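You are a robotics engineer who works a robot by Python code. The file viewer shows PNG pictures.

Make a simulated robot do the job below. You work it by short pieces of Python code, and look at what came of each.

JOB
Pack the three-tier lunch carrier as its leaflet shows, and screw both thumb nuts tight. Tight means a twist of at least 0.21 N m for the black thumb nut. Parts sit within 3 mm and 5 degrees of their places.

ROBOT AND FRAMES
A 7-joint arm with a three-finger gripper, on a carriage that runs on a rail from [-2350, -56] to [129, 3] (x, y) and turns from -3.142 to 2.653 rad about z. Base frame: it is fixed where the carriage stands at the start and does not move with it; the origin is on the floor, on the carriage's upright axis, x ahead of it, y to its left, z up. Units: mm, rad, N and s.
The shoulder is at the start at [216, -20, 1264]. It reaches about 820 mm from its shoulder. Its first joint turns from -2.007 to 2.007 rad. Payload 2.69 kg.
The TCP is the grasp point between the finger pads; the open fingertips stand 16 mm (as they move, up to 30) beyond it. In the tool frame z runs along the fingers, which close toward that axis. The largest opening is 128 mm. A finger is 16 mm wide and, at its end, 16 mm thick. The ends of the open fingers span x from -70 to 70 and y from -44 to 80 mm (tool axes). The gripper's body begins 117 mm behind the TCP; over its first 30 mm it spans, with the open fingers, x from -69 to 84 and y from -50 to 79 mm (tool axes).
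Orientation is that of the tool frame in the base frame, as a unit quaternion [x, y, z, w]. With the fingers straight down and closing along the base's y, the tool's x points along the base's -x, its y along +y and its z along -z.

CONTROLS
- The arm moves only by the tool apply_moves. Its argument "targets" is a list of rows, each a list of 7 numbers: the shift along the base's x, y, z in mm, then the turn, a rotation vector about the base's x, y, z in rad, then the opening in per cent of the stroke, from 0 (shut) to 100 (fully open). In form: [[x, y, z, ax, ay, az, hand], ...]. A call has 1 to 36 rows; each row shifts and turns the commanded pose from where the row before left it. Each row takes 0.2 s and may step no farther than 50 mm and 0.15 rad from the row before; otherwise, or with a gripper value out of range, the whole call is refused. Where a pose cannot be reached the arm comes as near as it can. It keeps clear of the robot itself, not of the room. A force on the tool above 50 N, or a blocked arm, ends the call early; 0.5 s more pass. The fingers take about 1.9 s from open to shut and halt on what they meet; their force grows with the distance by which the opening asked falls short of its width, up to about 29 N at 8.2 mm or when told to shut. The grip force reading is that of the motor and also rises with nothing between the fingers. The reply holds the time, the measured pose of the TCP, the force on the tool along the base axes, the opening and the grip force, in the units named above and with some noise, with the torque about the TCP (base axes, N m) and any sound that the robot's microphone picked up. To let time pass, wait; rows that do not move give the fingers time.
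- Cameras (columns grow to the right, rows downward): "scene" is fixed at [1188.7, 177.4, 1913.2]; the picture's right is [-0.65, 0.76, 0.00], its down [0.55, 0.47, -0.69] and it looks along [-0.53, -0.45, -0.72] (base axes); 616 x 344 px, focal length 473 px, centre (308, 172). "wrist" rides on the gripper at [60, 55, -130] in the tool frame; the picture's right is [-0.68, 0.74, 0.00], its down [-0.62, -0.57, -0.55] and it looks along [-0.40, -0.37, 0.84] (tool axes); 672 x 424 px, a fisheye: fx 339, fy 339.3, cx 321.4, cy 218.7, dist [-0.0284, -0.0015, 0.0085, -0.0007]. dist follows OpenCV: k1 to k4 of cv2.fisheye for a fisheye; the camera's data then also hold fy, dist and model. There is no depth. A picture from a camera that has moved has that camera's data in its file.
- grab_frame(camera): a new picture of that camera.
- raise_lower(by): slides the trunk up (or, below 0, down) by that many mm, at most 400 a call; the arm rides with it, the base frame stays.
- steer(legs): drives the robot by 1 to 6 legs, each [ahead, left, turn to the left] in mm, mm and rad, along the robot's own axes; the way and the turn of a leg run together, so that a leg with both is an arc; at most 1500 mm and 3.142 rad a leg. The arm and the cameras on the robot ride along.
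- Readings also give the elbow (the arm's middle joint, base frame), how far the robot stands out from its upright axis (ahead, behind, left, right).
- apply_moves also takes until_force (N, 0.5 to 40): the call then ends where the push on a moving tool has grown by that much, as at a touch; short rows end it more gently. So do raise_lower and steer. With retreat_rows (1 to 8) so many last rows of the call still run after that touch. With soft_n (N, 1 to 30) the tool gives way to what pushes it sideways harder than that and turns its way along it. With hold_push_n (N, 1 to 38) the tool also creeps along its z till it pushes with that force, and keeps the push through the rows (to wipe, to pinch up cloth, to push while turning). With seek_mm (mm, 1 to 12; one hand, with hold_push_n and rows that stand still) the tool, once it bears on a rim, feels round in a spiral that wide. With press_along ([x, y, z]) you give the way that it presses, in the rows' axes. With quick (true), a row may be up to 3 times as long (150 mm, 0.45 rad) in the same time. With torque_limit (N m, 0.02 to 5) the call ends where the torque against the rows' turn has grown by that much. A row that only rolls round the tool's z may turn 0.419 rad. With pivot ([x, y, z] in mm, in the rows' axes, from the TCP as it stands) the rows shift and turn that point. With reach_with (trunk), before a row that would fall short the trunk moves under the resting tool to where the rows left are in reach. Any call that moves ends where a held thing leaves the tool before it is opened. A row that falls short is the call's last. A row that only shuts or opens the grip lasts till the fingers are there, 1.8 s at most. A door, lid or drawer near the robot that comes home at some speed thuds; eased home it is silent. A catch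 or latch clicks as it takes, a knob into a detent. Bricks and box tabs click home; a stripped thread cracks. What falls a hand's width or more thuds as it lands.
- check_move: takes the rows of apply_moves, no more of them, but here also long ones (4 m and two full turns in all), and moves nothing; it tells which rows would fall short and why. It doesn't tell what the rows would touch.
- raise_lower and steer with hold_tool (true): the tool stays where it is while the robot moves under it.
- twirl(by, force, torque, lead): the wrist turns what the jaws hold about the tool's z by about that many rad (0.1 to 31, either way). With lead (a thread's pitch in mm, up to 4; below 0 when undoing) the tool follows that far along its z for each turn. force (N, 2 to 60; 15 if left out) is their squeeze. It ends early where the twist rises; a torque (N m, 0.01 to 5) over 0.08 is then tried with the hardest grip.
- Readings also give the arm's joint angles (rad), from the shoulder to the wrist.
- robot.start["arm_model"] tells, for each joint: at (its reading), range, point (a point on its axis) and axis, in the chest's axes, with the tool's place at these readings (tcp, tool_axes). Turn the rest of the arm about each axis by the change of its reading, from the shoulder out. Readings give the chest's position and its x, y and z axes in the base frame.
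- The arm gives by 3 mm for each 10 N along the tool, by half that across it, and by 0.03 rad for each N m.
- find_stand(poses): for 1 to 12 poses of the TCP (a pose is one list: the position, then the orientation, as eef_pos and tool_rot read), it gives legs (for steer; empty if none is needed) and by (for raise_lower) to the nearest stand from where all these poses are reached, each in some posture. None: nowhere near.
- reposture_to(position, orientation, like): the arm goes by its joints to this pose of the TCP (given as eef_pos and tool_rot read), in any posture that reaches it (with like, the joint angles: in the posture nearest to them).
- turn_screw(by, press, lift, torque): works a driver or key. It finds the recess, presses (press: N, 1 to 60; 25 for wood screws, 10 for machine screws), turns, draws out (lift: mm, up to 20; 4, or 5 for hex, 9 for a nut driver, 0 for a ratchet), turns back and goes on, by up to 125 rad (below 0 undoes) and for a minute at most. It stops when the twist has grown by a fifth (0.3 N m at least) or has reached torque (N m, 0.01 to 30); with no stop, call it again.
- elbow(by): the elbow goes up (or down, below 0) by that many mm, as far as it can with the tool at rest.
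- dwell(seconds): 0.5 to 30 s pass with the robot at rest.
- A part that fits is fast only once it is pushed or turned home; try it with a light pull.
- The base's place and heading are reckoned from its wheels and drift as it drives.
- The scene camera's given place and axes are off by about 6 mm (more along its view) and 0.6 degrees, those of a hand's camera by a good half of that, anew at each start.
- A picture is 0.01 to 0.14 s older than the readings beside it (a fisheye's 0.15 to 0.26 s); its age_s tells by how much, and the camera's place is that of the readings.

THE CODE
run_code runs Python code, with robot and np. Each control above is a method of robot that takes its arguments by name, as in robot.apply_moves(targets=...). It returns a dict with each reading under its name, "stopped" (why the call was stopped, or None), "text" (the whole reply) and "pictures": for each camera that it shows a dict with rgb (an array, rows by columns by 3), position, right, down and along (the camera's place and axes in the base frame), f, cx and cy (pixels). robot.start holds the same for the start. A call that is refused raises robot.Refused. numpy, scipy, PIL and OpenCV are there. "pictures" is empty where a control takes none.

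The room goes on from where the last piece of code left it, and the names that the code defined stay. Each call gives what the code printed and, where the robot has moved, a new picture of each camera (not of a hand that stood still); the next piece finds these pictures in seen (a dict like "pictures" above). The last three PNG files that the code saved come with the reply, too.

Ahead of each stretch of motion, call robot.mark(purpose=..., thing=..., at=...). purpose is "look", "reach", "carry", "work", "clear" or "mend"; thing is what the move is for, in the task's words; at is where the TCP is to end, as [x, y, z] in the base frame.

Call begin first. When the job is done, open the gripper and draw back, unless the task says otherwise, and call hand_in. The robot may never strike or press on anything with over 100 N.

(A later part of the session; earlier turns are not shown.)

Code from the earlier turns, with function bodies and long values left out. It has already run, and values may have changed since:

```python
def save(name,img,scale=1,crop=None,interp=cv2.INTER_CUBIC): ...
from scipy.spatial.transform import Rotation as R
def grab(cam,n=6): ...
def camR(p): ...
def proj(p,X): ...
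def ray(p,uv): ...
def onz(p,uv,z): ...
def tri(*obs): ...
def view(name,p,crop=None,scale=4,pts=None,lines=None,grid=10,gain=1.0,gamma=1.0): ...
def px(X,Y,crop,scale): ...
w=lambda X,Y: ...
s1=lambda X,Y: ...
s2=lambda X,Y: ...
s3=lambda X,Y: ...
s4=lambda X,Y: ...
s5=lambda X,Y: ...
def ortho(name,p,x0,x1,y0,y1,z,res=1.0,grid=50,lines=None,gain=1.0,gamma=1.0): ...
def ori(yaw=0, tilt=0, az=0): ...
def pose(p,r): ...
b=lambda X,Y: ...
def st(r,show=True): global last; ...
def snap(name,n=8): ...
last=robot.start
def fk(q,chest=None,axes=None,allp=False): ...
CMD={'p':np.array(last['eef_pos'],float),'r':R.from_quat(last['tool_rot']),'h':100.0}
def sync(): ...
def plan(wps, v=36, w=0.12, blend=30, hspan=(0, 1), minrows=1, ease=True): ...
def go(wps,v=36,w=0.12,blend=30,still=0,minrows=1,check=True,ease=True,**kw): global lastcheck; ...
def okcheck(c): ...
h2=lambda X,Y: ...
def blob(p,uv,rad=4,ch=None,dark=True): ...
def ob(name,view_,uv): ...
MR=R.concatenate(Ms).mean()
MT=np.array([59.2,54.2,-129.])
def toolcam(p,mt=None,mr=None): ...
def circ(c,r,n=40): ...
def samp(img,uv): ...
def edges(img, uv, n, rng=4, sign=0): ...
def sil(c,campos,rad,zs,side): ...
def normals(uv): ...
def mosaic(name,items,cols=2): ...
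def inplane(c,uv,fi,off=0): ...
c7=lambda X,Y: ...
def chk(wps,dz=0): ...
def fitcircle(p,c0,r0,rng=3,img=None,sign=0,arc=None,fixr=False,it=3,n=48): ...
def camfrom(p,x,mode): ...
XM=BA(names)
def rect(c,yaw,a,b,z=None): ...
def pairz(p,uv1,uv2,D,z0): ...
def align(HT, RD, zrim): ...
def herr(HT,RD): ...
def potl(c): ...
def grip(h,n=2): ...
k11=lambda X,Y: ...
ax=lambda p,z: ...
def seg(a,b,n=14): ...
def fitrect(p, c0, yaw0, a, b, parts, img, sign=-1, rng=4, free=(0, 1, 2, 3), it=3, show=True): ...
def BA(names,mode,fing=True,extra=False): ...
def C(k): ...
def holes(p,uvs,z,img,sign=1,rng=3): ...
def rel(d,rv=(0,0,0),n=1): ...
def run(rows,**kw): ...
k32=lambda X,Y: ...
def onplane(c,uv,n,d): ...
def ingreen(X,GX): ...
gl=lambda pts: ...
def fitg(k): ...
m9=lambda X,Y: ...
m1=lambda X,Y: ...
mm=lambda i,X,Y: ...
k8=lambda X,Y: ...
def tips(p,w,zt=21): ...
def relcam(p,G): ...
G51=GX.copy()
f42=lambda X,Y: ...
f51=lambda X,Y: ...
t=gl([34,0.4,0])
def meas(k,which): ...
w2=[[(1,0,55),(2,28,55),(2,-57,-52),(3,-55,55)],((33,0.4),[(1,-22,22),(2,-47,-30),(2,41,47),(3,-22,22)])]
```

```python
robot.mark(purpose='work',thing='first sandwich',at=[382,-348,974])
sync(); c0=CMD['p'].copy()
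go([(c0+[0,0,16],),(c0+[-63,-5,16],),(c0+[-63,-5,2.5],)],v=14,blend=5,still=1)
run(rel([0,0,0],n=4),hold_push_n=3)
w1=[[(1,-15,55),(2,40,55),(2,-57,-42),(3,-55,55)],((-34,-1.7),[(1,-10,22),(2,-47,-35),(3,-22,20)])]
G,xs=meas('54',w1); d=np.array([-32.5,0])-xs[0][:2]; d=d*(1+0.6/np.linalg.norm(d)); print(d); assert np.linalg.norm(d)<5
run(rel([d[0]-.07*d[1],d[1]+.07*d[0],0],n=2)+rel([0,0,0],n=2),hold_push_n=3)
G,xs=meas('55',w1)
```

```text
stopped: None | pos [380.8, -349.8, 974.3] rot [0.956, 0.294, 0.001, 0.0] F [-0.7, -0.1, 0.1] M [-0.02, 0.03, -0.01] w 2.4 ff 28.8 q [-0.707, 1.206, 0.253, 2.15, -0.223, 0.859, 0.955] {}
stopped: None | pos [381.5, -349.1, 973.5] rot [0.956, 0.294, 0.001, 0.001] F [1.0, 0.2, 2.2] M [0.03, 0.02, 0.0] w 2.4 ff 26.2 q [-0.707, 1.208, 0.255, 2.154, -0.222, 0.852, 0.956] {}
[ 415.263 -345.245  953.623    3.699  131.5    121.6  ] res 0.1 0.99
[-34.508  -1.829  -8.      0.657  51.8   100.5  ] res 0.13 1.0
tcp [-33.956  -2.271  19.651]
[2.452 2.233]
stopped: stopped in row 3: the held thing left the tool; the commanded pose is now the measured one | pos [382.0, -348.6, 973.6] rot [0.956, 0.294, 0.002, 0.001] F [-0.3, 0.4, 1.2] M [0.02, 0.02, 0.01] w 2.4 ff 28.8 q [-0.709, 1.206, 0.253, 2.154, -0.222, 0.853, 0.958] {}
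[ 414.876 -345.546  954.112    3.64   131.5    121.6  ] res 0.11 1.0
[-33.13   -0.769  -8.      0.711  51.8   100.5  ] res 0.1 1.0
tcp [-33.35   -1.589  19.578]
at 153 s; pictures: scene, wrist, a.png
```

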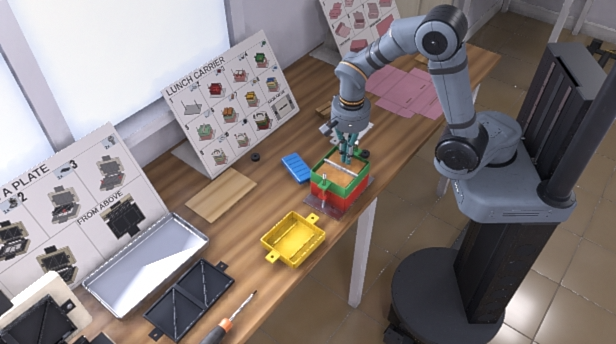

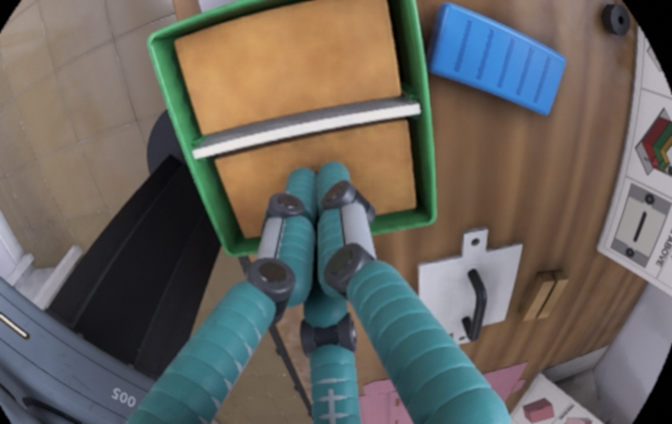

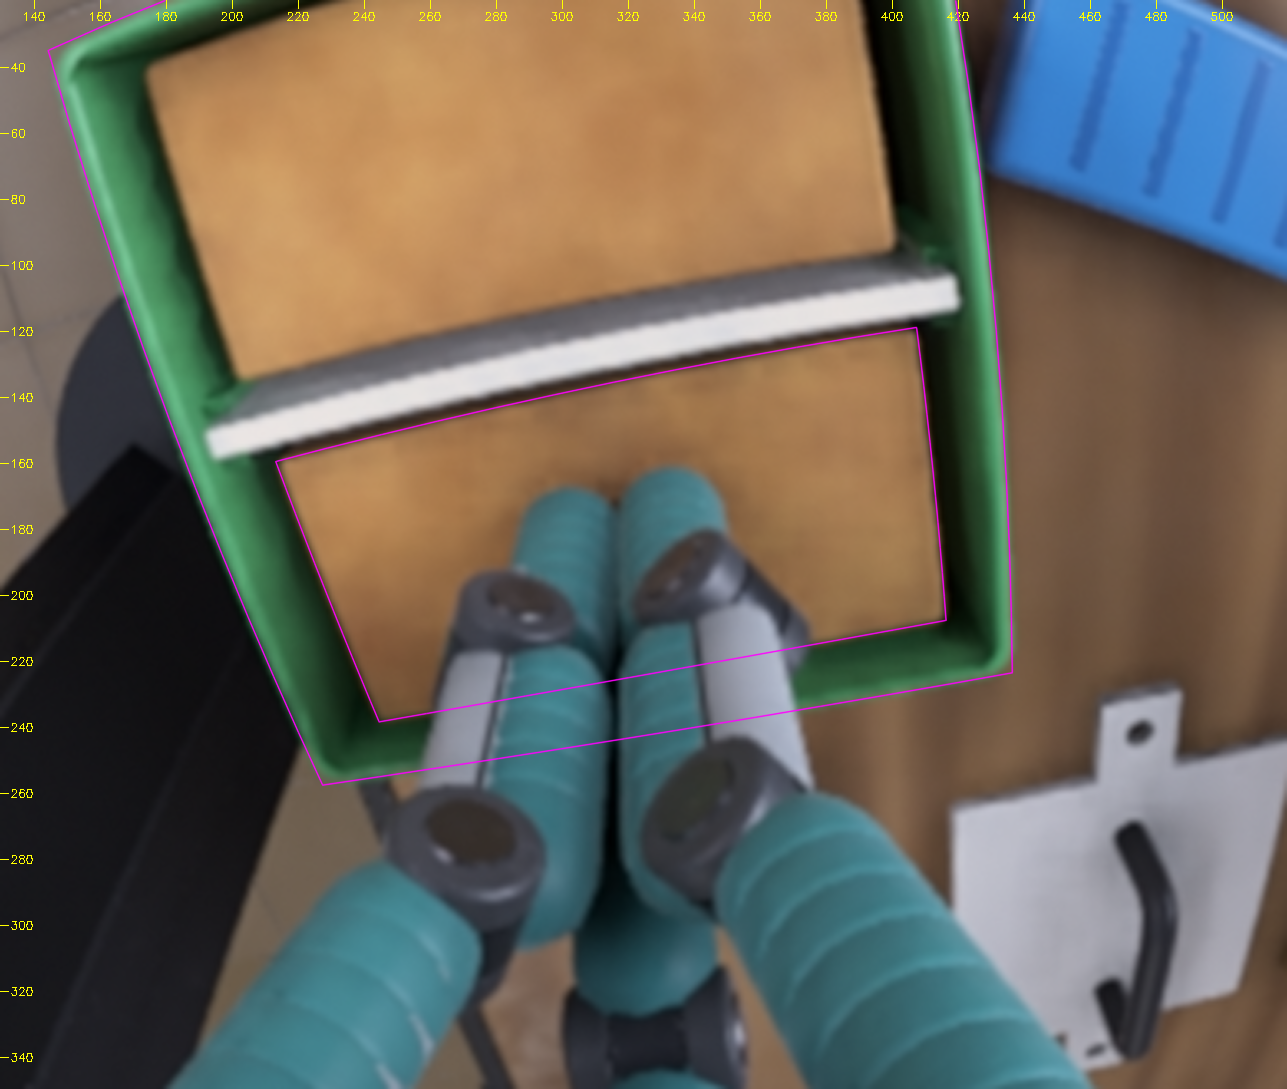

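```python
robot.mark(purpose='reach',thing='yellow tier',at=[640,-387,886])
sync()
go([([383,-350,1002],None,0),([470,-428,1000],ori(-112),10),([640,-392,965],ori(-60),20),([640,-386.5,920],)],v=30,w=0.13,blend=18,still=3)
p=snap('56',8); p=C('56'); print(p['tcp']); yel=p['rgb'][...,0]+p['rgb'][...,1]-2*p['rgb'][...,2]
H=holes(p,proj(p,[[558.3,-330,874.5],[722,-329.5,874.5]]),874.5,p['rgb'][...,0],rng=4); print(H,H.mean(0),np.degrees(np.arctan2(*(H[1]-H[0])[[1,0]])))
view('a.png',p,None,2,grid=50,lines=[rect(H.mean(0),np.degrees(np.arctan2(*(H[1]-H[0])[[1,0]])),131.5,121.6)])
```

```text
stopped: None | pos [640.1, -387.9, 917.4] rot [0.5, 0.866, -0.001, 0.002] F [0.6, 0.3, 0.5] M [0.04, -0.01, 0.04] w 24.8 ff 0.0 q [-0.553, 0.431, 0.799, 1.414, -0.293, 1.08, 0.017] {}
[ 639.891 -387.319  917.178]
hole [ 557.922 -329.879  874.5  ] 4.66 0.05
hole [ 722.118 -329.639  874.5  ] 4.63 0.03
[[ 558.042 -329.852  874.705]
 [ 722.042 -329.613  874.705]] [ 640.042 -329.733  874.705] 0.08357563661601197
at 157 s; pictures: scene, wrist, a.png
```

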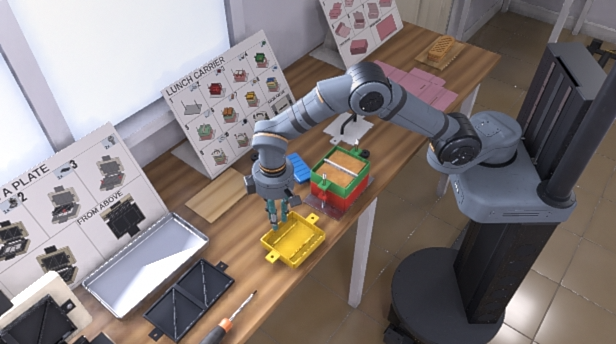

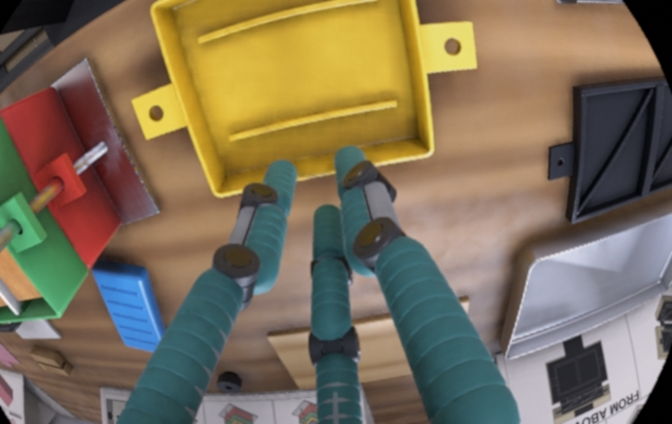

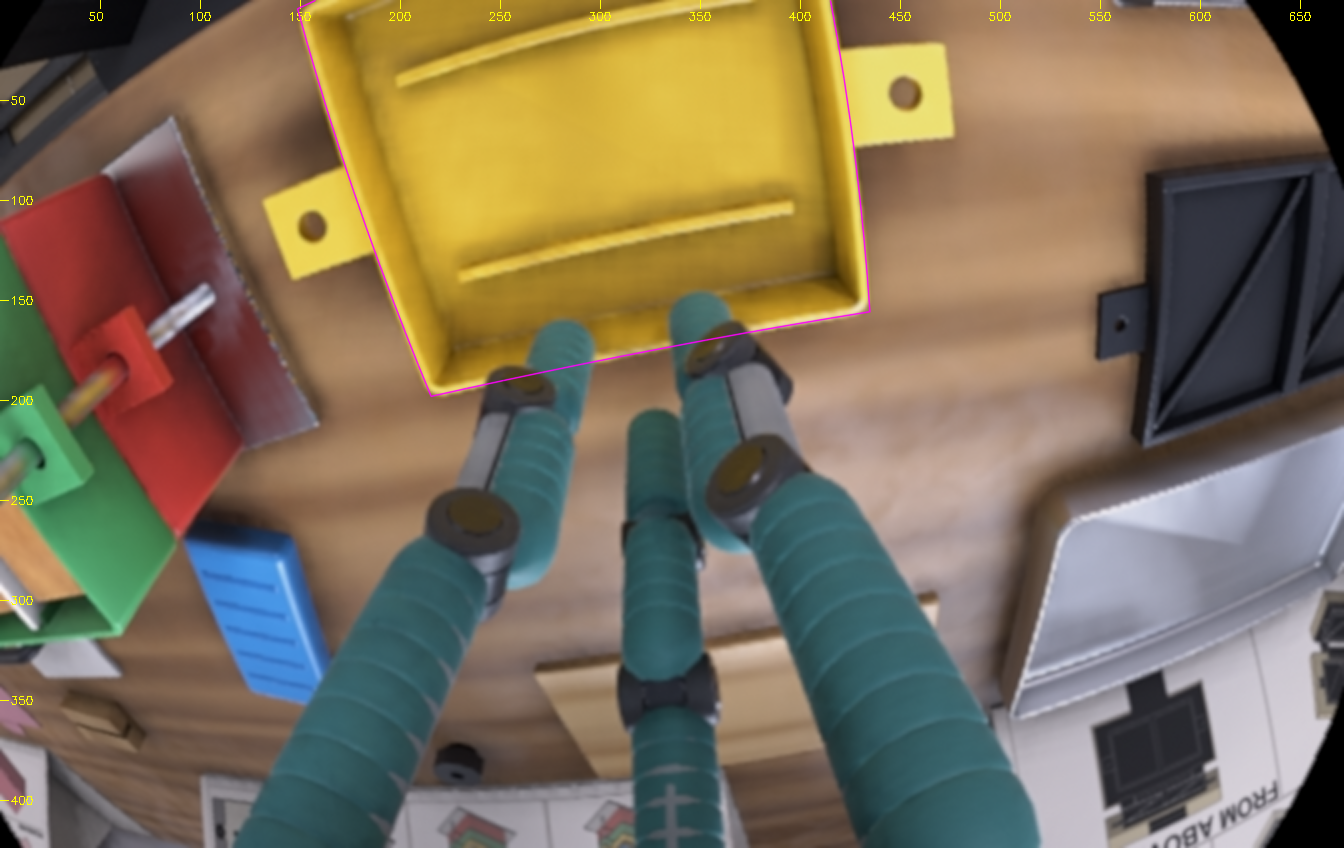

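```python
c0=CMD['p'].copy()
go([(c0+[0,1,-34],ori(-60),16)],v=12,still=1)
grip(0,2)
p=snap('57',8); p=C('57'); print(p['tcp'])
H=holes(p,proj(p,[[558,-329.9,874.7],[722,-329.6,874.7]]),874.7,p['rgb'][...,0],rng=5); HT=p['rot'].inv().apply(H-p['tcp']); print(H,HT)
assert last['gripper_width']>6
RD=np.array([[332.5,-351.3,997.2],[496.1,-339.8,997.2]])
pos,r_,yaw=align(HT,RD,1006); print(pos,yaw)
robot.mark(purpose='carry',thing='yellow tier',at=[418,-401,990])
side=pos+[-1.8,26,0]
go([([640,-386,940],),([612,-380,1058],ori(-59)),([side[0],side[1],1058],r_),(side+[0,0,1],)],v=26,blend=18,still=3)
p=snap('58',8); p=C('58'); print(p['tcp']); ls=[circ(x,3.2) for x in RD]
mosaic('a.png',[(p,(95,100,195,210),7,dict(lines=ls)),(p,(430,20,530,130),7,dict(lines=ls))])
```

```text
stopped: None | pos [640.2, -384.7, 885.8] rot [0.5, 0.866, -0.001, 0.001] F [0.6, 0.5, -0.1] M [-0.01, -0.02, 0.0] w 21.8 ff 0.0 q [-0.565, 0.443, 0.862, 1.433, -0.265, 0.986, 0.047] {}
stopped: None | pos [640.2, -384.9, 885.8] rot [0.5, 0.866, -0.001, 0.001] F [0.4, 0.5, -0.9] M [-0.02, -0.02, 0.03] w 8.3 ff 28.5 q [-0.565, 0.445, 0.86, 1.435, -0.265, 0.984, 0.049] {}
[ 640.146 -385.395  885.927]
hole [ 557.837 -330.515  874.7  ] 4.7 0.03
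hole [ 721.979 -330.148  874.7  ] 4.7 0.04
[[ 557.924 -330.493  874.821]
 [ 721.924 -330.127  874.821]] [[ 88.647 -43.821  10.921]
 [  7.103  98.47   10.903]]
[ 418.262 -400.531 1016.912] -56.16279393539951
stopped: None | pos [416.2, -374.5, 1016.2] rot [0.472, 0.881, -0.002, 0.003] F [0.0, 0.0, -1.3] M [-0.05, -0.01, -0.02] w 7.6 ff 28.7 q [-0.389, 0.698, 0.143, 2.096, -0.279, 1.047, -0.468] {}
[ 415.774 -374.28  1016.971]
at 163 s; pictures: scene, wrist, a.png
```

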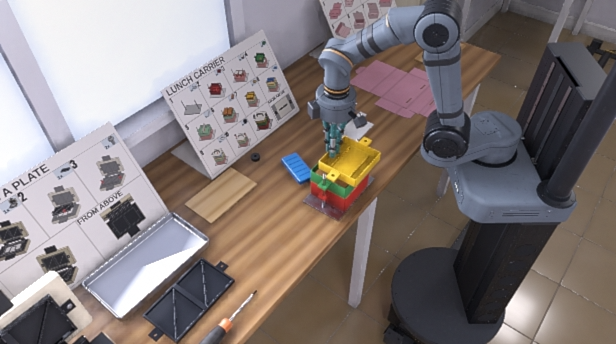

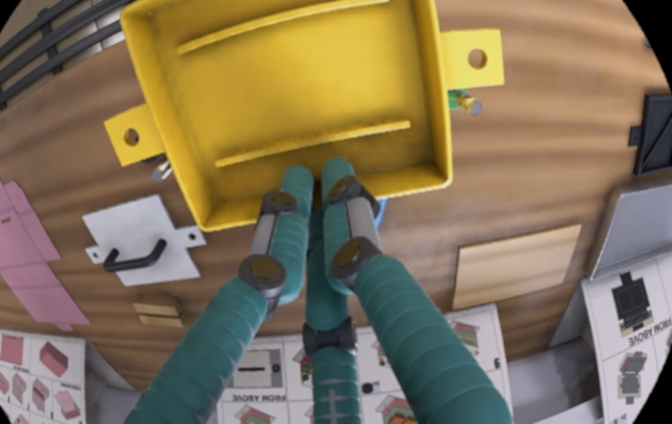

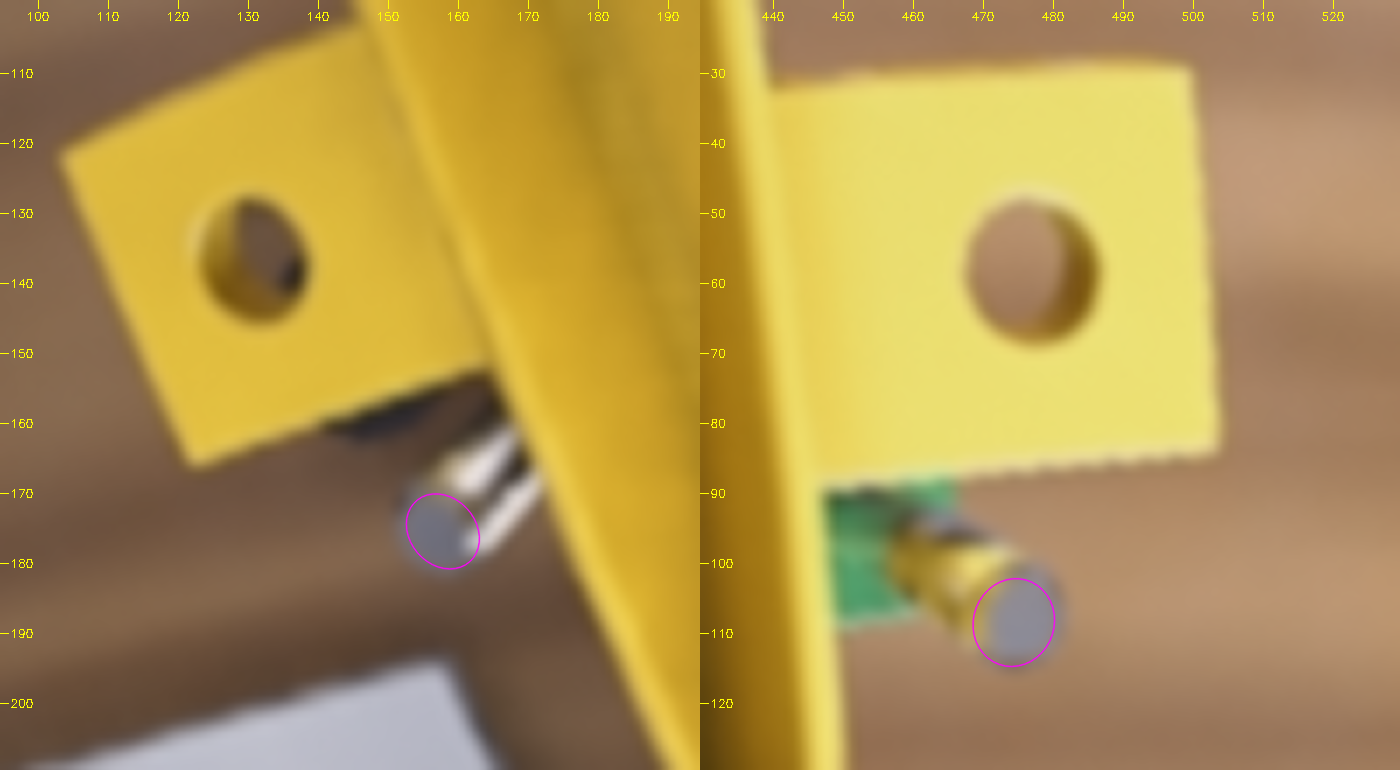

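```python
p=C('58')
H=holes(p,[(131,136.6),(477,58.5)],1006,p['rgb'][...,1],rng=3); HT=p['rot'].inv().apply(H-p['tcp']); print(HT)
RDv=pairz(p,px(438,531,(95,100),7),px(1021-700,621,(430,20),7),164,997); print(RDv)
pos,r_,yaw=align(HT,RDv,RDv[0,2]+6.5); print(pos,yaw,p['tcp'],CMD['p'])
dr=(r_*p['rot'].inv()).as_rotvec(); print(dr)
go([(CMD['p']+(pos-p['tcp']),R.from_rotvec(dr*[.5,.5,1])*CMD['r'])],v=10,still=3)
p=snap('59',8); p=C('59'); print(p['tcp']+p['rot'].apply(HT)-RDv); q=toolcam(p,MT+XM[:3],R.from_rotvec(XM[3:6])*MR)
dz=(p['tcp']+p['rot'].apply(HT)-RDv)[:,2]; ls=[circ(h+[0,0,d],r) for h,d in zip(HT,dz) for r in (3.1,)]
mosaic('a.png',[(q,(108,112,158,162),13,dict(lines=ls,gamma=.7)),(q,(452,34,502,84),13,dict(lines=ls,gamma=.7))])
```

```text
hole [ 330.682 -324.745 1006.   ] 4.61 0.08
hole [ 493.764 -313.764 1006.   ] 4.72 0.02
[[ 88.544 -43.758  10.778]
 [  7.124  98.602  11.318]]
[[ 332.692 -350.884  998.045]
 [ 496.294 -339.469  998.045]]
[ 418.275 -400.184 1015.593] -56.242313045579316 [ 415.774 -374.28  1016.971] [ 416.462 -374.531 1017.912]
[0.007 0.004 0.002]
stopped: None | pos [419.1, -400.8, 1017.7] rot [0.468, 0.884, -0.002, 0.002] F [0.2, -0.9, -1.2] M [-0.05, 0.01, -0.02] w 7.6 ff 29.3 q [-0.347, 0.663, 0.209, 1.998, -0.293, 1.087, -0.496] {}
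[[-0.18  -1.116  8.847]
 [-0.271  0.117  8.487]]
at 165 s; pictures: scene, wrist, a.png
```

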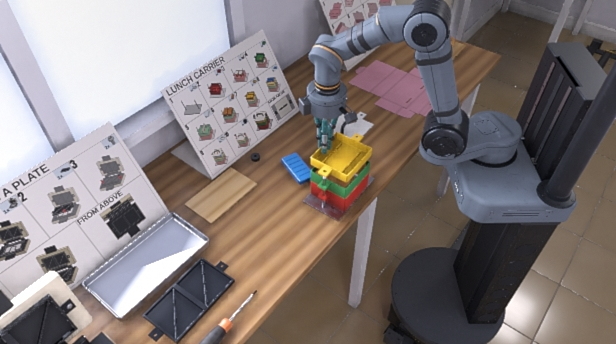

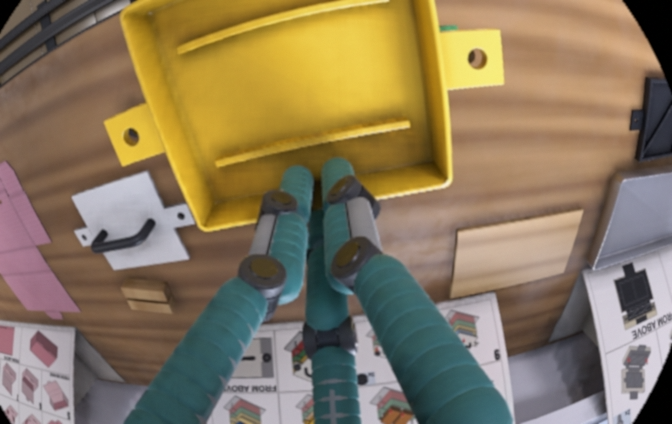

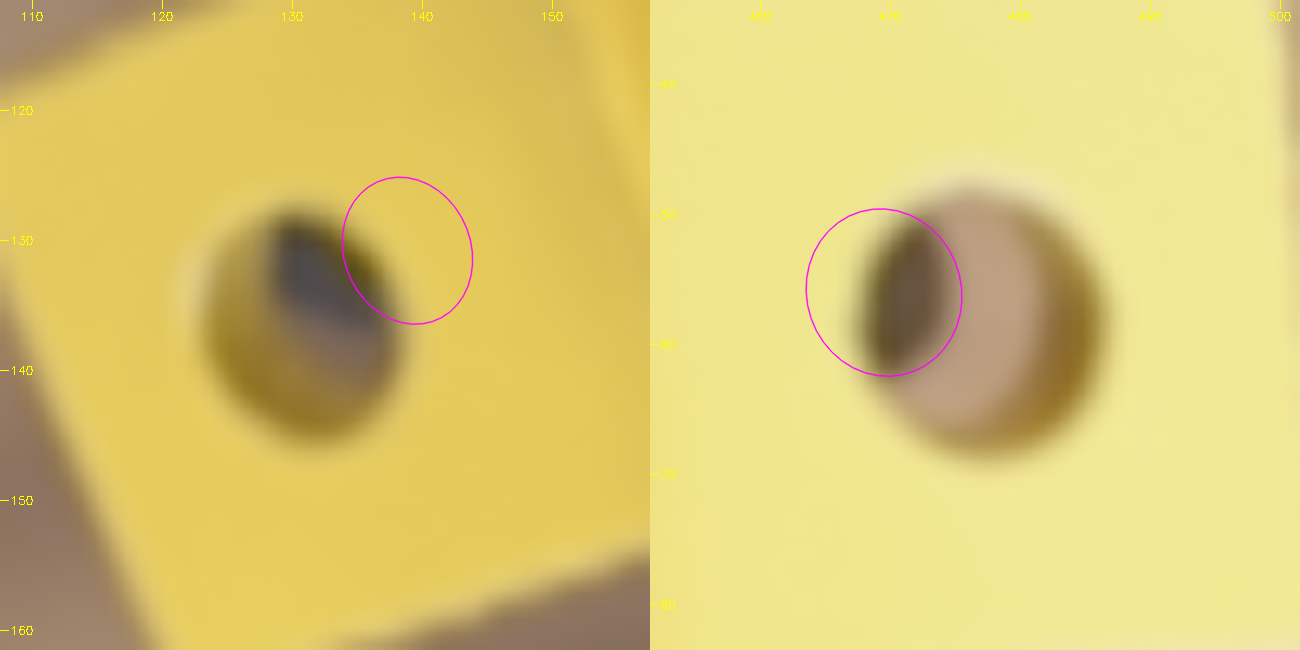

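```python
run(rel([-0.3,0.4,-2],[0,0,-0.004])+rel([0,0,-7],n=4)+rel([0,0,0],n=2),until_force=3.5)
def ears(k,crops=((108,112,158,162),(452,34,502,84))):
    p=snap(k,8); p=C(k); e=p['tcp']+p['rot'].apply(HT)-RDv; print(e); q=toolcam(p,MT+XM[:3],R.from_rotvec(XM[3:6])*MR)
    ls=[circ(h+[0,0,d],3.1) for h,d in zip(HT,e[:,2])]
    mosaic('a.png',[(q,c,13,dict(lines=ls,gamma=.8)) for c in crops]); return q
q=ears('60')
```

```text
stopped: None | pos [418.8, -399.8, 1008.2] rot [0.471, 0.882, -0.001, -0.002] F [-0.5, 0.1, -0.9] M [-0.05, 0.02, 0.0] w 7.6 ff 28.7 q [-0.354, 0.67, 0.229, 2.018, -0.286, 1.049, -0.475] {}
[[ 0.194  0.739  0.296]
 [ 0.187  0.758 -1.034]]
at 167 s; pictures: scene, wrist, a.png
```

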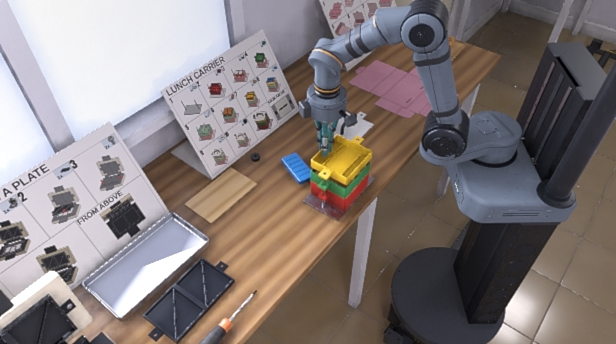

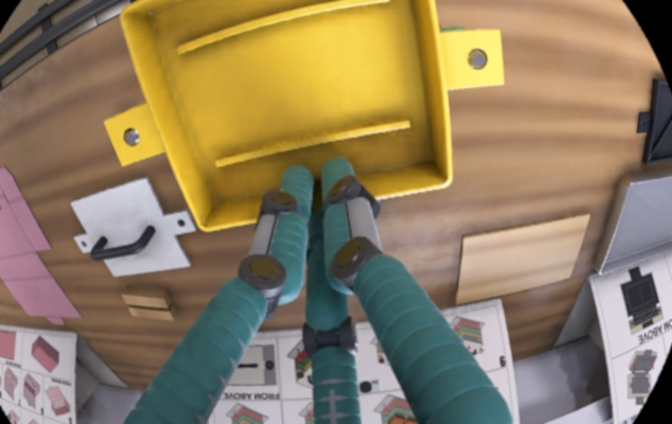

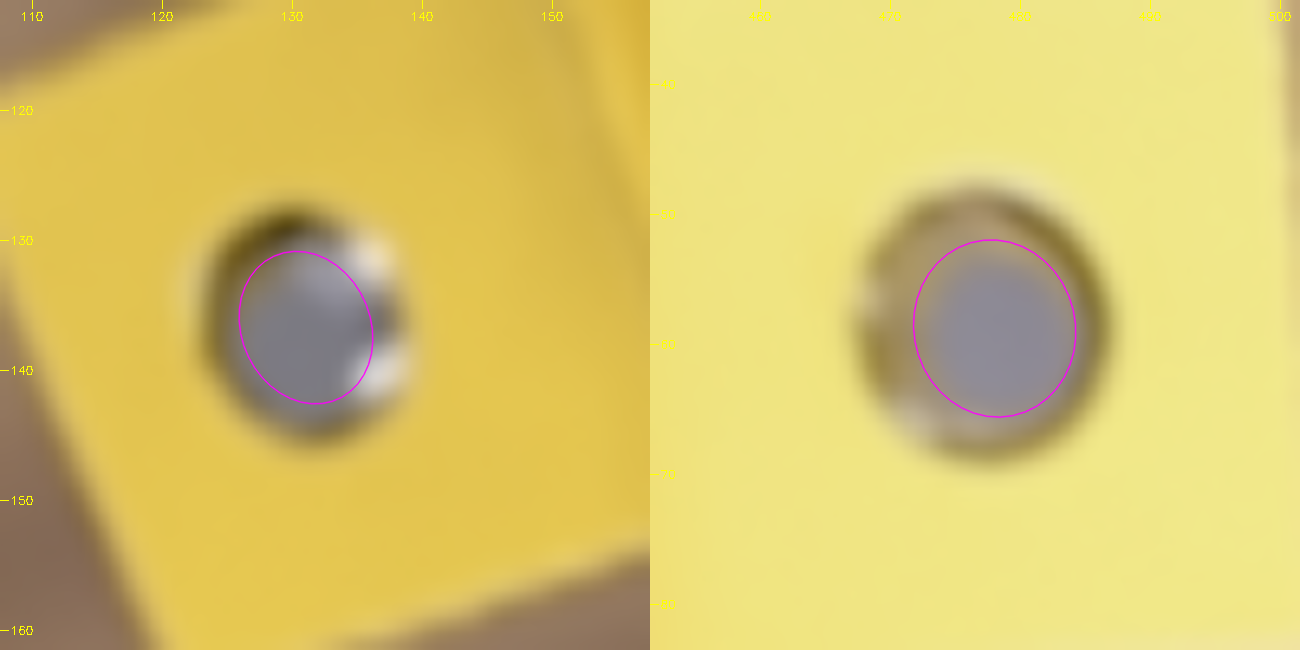

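```python
run(rel([0,-0.4,-2])+rel([0,0,-20],n=10),until_force=3.5)
st(robot.dwell(seconds=0.5)); print(last['mean force'])
q=ears('61',((98,118,148,168),(460,36,510,86)))
```

```text
stopped: stopped in row 9: the force on the tool changed by as much as was asked; the commanded pose now lies on the row's line, as far along as the tool got | pos [418.8, -401.5, 993.2] rot [0.471, 0.882, 0.0, -0.001] F [-0.4, 0.0, -0.2] M [-0.05, -0.06, 0.05] w 7.6 ff 29.1 q [-0.36, 0.679, 0.264, 2.042, -0.262, 0.977, -0.459] {}
stopped: None | pos [418.8, -401.5, 993.2] rot [0.471, 0.882, 0.0, -0.001] F [0.0, -1.0, -0.2] M [-0.02, -0.08, 0.02] w 7.6 ff 28.7 q [-0.358, 0.679, 0.264, 2.042, -0.262, 0.977, -0.459] {}
[-0.12, 0.21, 0.06]
[[  0.029  -0.885 -15.779]
 [  0.037  -1.024 -16.633]]
at 169 s; pictures: scene, wrist, a.png
```

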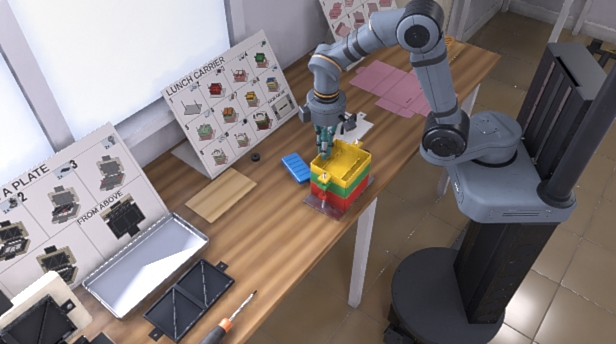

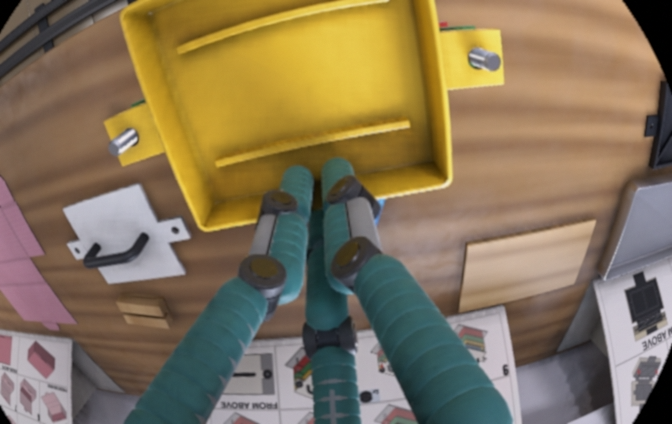

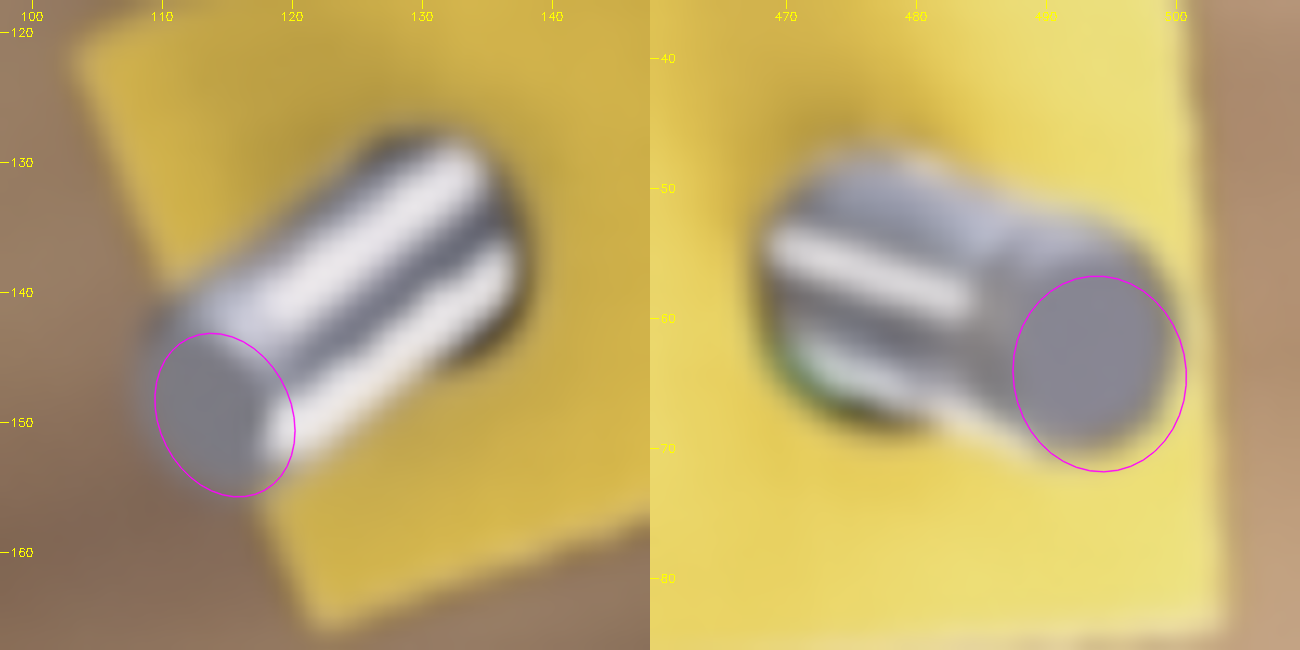

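```python
robot.mark(purpose='clear',thing='yellow tier',at=[419,-401,1025])
grip(20,2)
p=snap('62',8); p=C('62'); yel=p['rgb'][...,0]+p['rgb'][...,1]-2*p['rgb'][...,2]
yp=[(2,-55,-18),(2,18,50),(3,-58,-45),(3,40,58),(0,-55,-18)]
YX=fitrect(p,[414.4,-346,981.5],3.9,131.5,121.6,yp,yel,free=(0,1,2,3),rng=4); print(pairz(p,(114,149),(493.3,62.8),164,997))
a62=relcam(p,YX); p6=C('56'); Y6=fitrect(p6,[640,-329.7,874.7],0.1,131.5,121.6,yp,p6['rgb'][...,0]+p6['rgb'][...,1]-2*p6['rgb'][...,2],free=(0,1,2,3),rng=4); a56=relcam(p6,Y6)
p2=C('20'); Y2=fitrect(p2,[639.5,-329.3,874.7],0.1,131.5,121.6,[(1,-55,55),(0,40,55)],p2['rgb'][...,0]+p2['rgb'][...,1]-2*p2['rgb'][...,2],free=(0,1,3),rng=4); a20=relcam(p2,Y2)
print('rib ends',tri((a56,h2(460,276)),(a20,h2(873,317))),tri((a56,h2(397,80)),(a20,h2(1034,388))))
ortho('a.png',a62,-70,70,-65,45,-18,0.12,10)
ICE={}
for nm,o in {'fl':[('10',h2(897,320)),('13',h2(966,228)),('1',h2(445,342)),('37',h2(175,510)),('51',(519,179))],'fr':[('10',h2(1057,273)),('13',h2(1055,339)),('1',h2(522,363)),('51',(538,132))],'nr':[('13',h2(1241,146)),('1',h2(570,193)),('46',h2(401,662)),('35',(455,46))],'nl':[('13',h2(1185,30)),('1',h2(484,171)),('46',h2(408,738)),('35',(442,119))]}.items(): ICE[nm]=tri(*[(C(k),uv) for k,uv in o]); print(nm,*ICE[nm])
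mosaic('b.png',[(C('13'),(470,5,640,180),4,dict(grid=20)),(C('55'),(410,0,580,175),4,dict(grid=20)),(C('38'),(0,115,170,290),4,dict(grid=20)),(C('46'),(180,280,350,424),4,dict(grid=20))])
```

```text
stopped: None | pos [418.8, -401.5, 993.2] rot [0.471, 0.882, 0.0, -0.001] F [-0.4, -0.7, 0.7] M [0.01, 0.03, 0.02] w 25.8 ff 0.0 q [-0.358, 0.679, 0.262, 2.042, -0.262, 0.977, -0.459] {}
[ 414.287 -344.735  982.518    3.886  131.5    121.6  ] res 0.07 0.91
[[ 332.45  -351.467  998.065]
 [ 496.042 -339.905  998.065]]
[ 639.871 -328.241  875.224    0.164  131.5    121.6  ] res 0.12 0.95
[ 636.279 -327.294  874.7     -0.06   131.5    121.6  ] res 0.1 0.93
rib ends (array([-48.075, -33.319, -15.587]), [1.31, 1.31]) (array([-48.297,  28.965, -15.891]), [1.36, 1.36])
fl [ 382.067 -542.875  863.545] [1.81, 1.85, 0.17, 1.43, 0.75]
fr [ 434.522 -558.671  866.961] [1.71, 0.91, 0.94, 0.72]
nr [ 473.582 -448.554  865.09 ] [0.21, 0.66, 2.48, 2.16]
nl [ 421.479 -432.423  870.251] [2.46, 3.82, 3.84, 1.45]
at 170 s; pictures: scene, wrist, a.png, b.png
```

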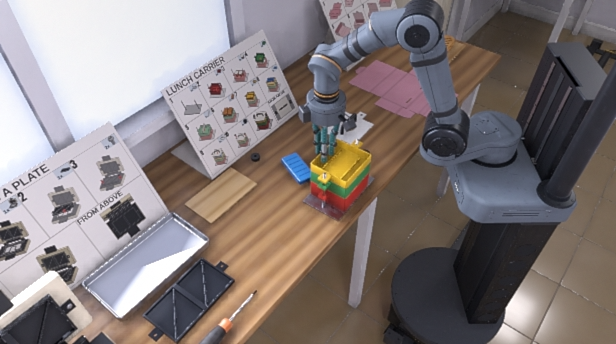

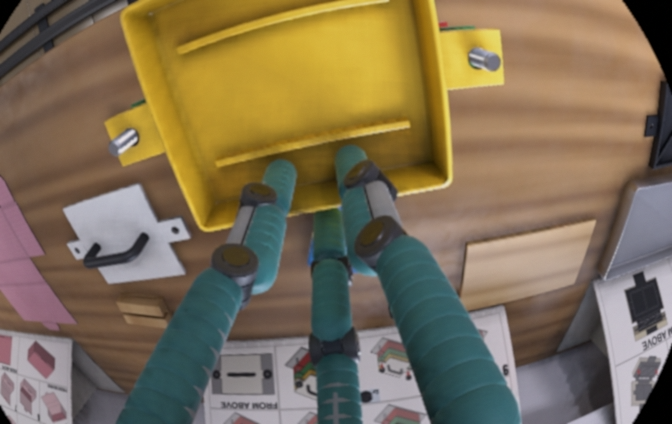

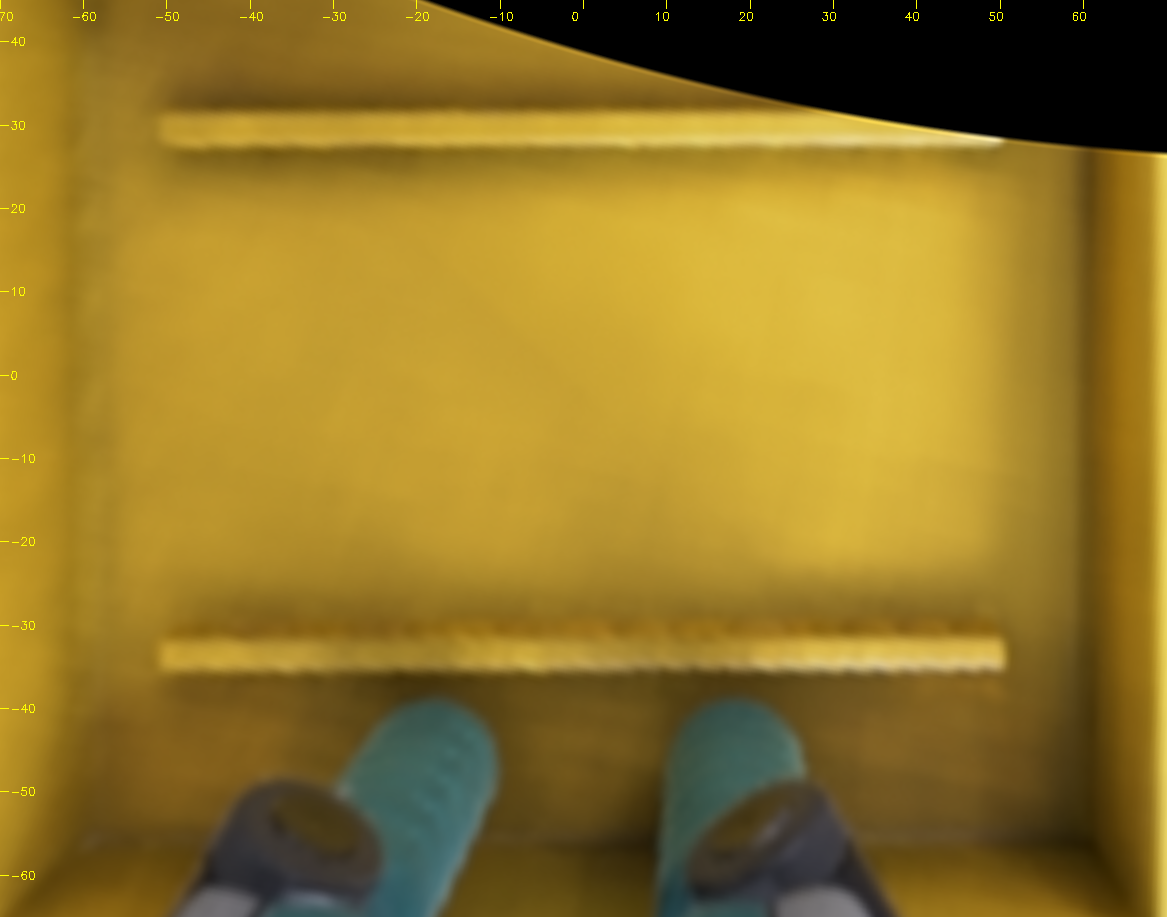

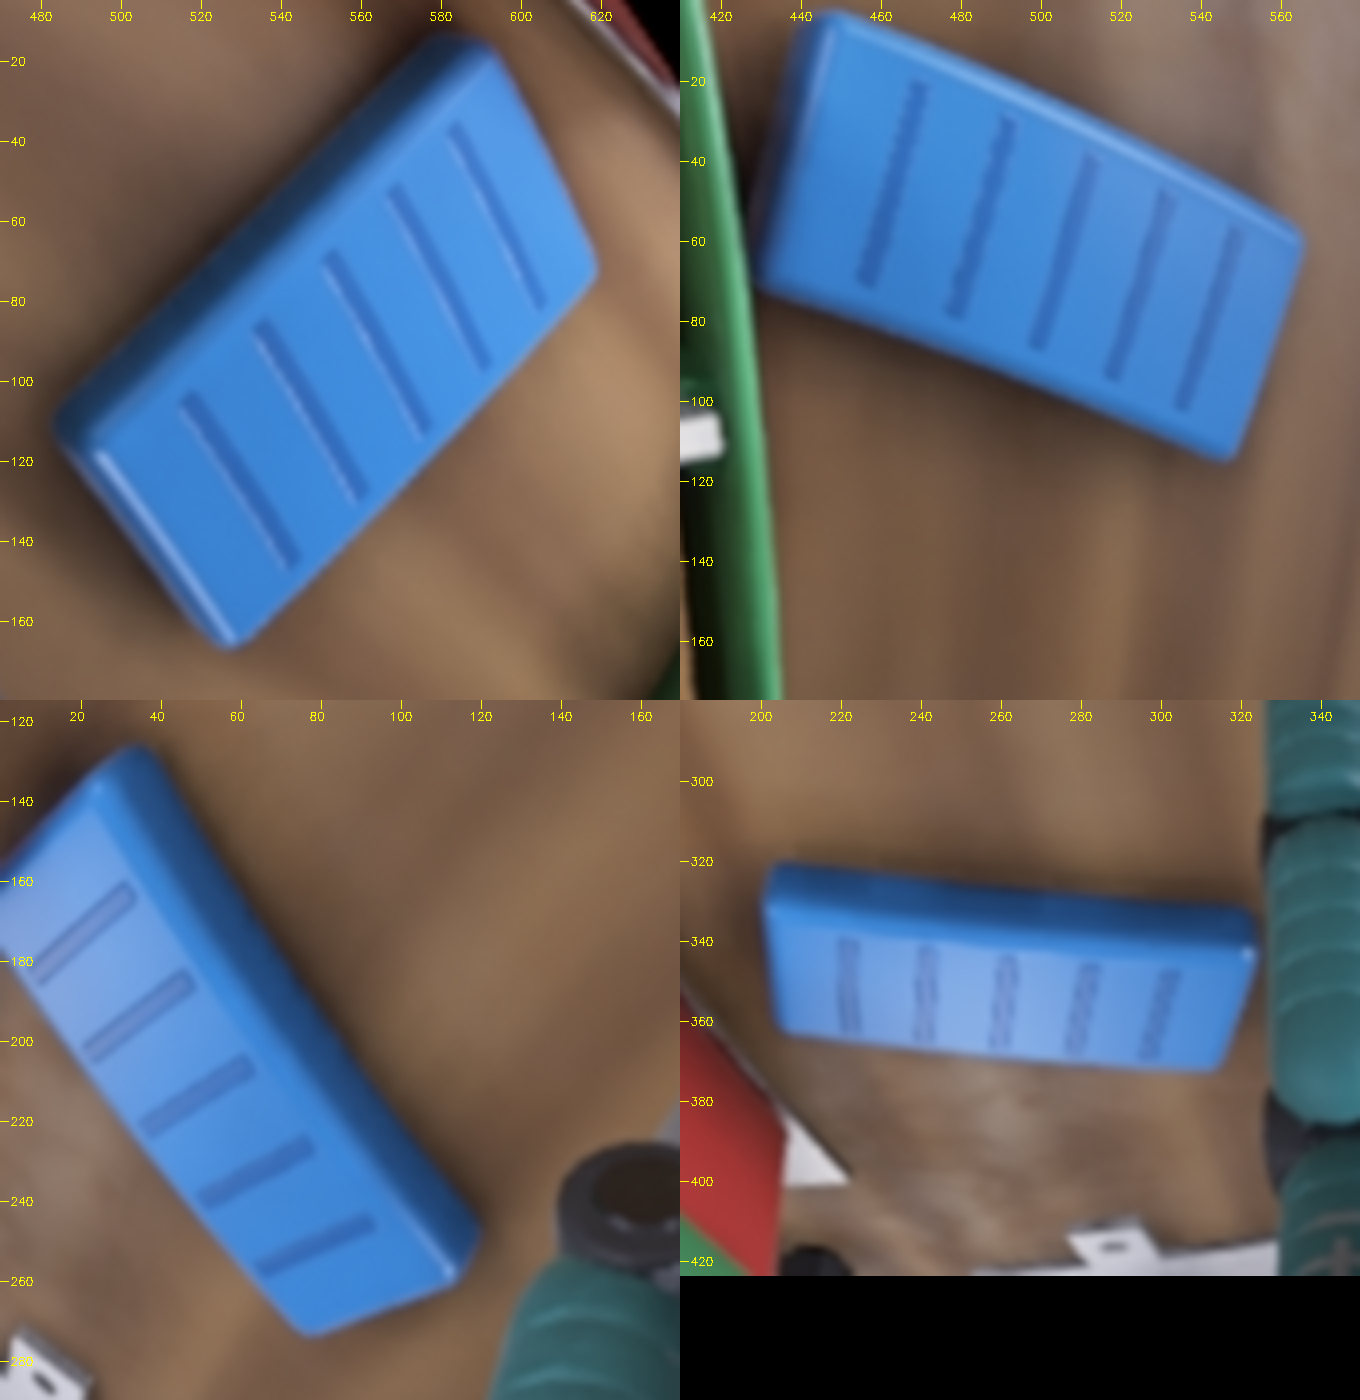

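```python
i13=lambda X,Y:px(X,Y,(470,5),4); i55=lambda X,Y:px(X-680,Y,(410,0),4); i38=lambda X,Y:px(X,Y-700,(0,115),4)
IS=[]
for a,b,c in [((186,400),(1183,410),(258,1273)),((297,565),(1237,228),(372,1220)),((453,126),(865,287),(38,982)),((543,305),(921,84),(131,888))]:
    X,e=tri((C('13'),i13(*a)),(C('55'),i55(*b)),(C('38'),i38(*c))); print(X,e); IS.append(X)
IS=np.array(IS); ic=IS.mean(0); d=IS[2]+IS[3]-IS[0]-IS[1]; iaz=np.degrees(np.arctan2(d[1],d[0])); print(ic,iaz,np.linalg.norm(d)/2)
for k in ['1','55','35']:
    p=C(k); fitrect(p,ic-[0,0,5],iaz,118,56,[(0,-20,20),(1,-50,50),(2,-20,20),(3,-50,50)],p['rgb'][...,2]-p['rgb'][...,0],free=(0,1,3,4,5),rng=5)
```

```text
[ 396.17  -525.124  868.749] [0.37, 0.45, 0.41]
[ 435.082 -537.839  868.424] [0.13, 0.35, 0.31]
[ 420.526 -453.247  867.972] [0.56, 0.56, 0.98]
[ 459.269 -465.741  868.056] [0.18, 0.16, 0.12]
[ 427.762 -495.488  868.3  ] 71.36755299375716 75.97105863243416
[ 428.277 -495.05   863.3     71.101  120.477   56.494] res 0.08 1.0
[ 428.316 -496.708  863.3     71.042  118.265   56.099] res 0.07 1.0
[ 428.334 -497.129  863.3     71.074  118.662   56.268] res 0.06 0.97
at 170 s; pictures: none, as the robot has not moved
```

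```python
robot.mark(purpose='reach',thing='ice pack',at=[439,-500,885])
sync()
go([([419,-401.5,1024],None,20),([439.4,-499.6,1020],ori(-48.9),48),([439.4,-499.6,910],None,73)],v=24,blend=14,still=3)
p=snap('63',8); p=C('63'); print(p['tcp']); blu=p['rgb'][...,2]-p['rgb'][...,0]
view('a.png',p,None,2,grid=50,lines=[rect([428,-495.7,865],71.1,118,56)]+[circ(x,1) for x in IS])
```

```text
stopped: None | pos [440.0, -500.7, 909.6] rot [0.415, 0.91, 0.001, 0.002] F [0.4, 0.6, 0.2] M [-0.02, 0.03, -0.03] w 93.5 ff 0.1 q [-0.229, 0.553, 0.681, 1.707, -0.229, 0.878, -0.562] {}
[ 440.577 -500.828  909.575]
at 173 s; pictures: scene, wrist, a.png
```

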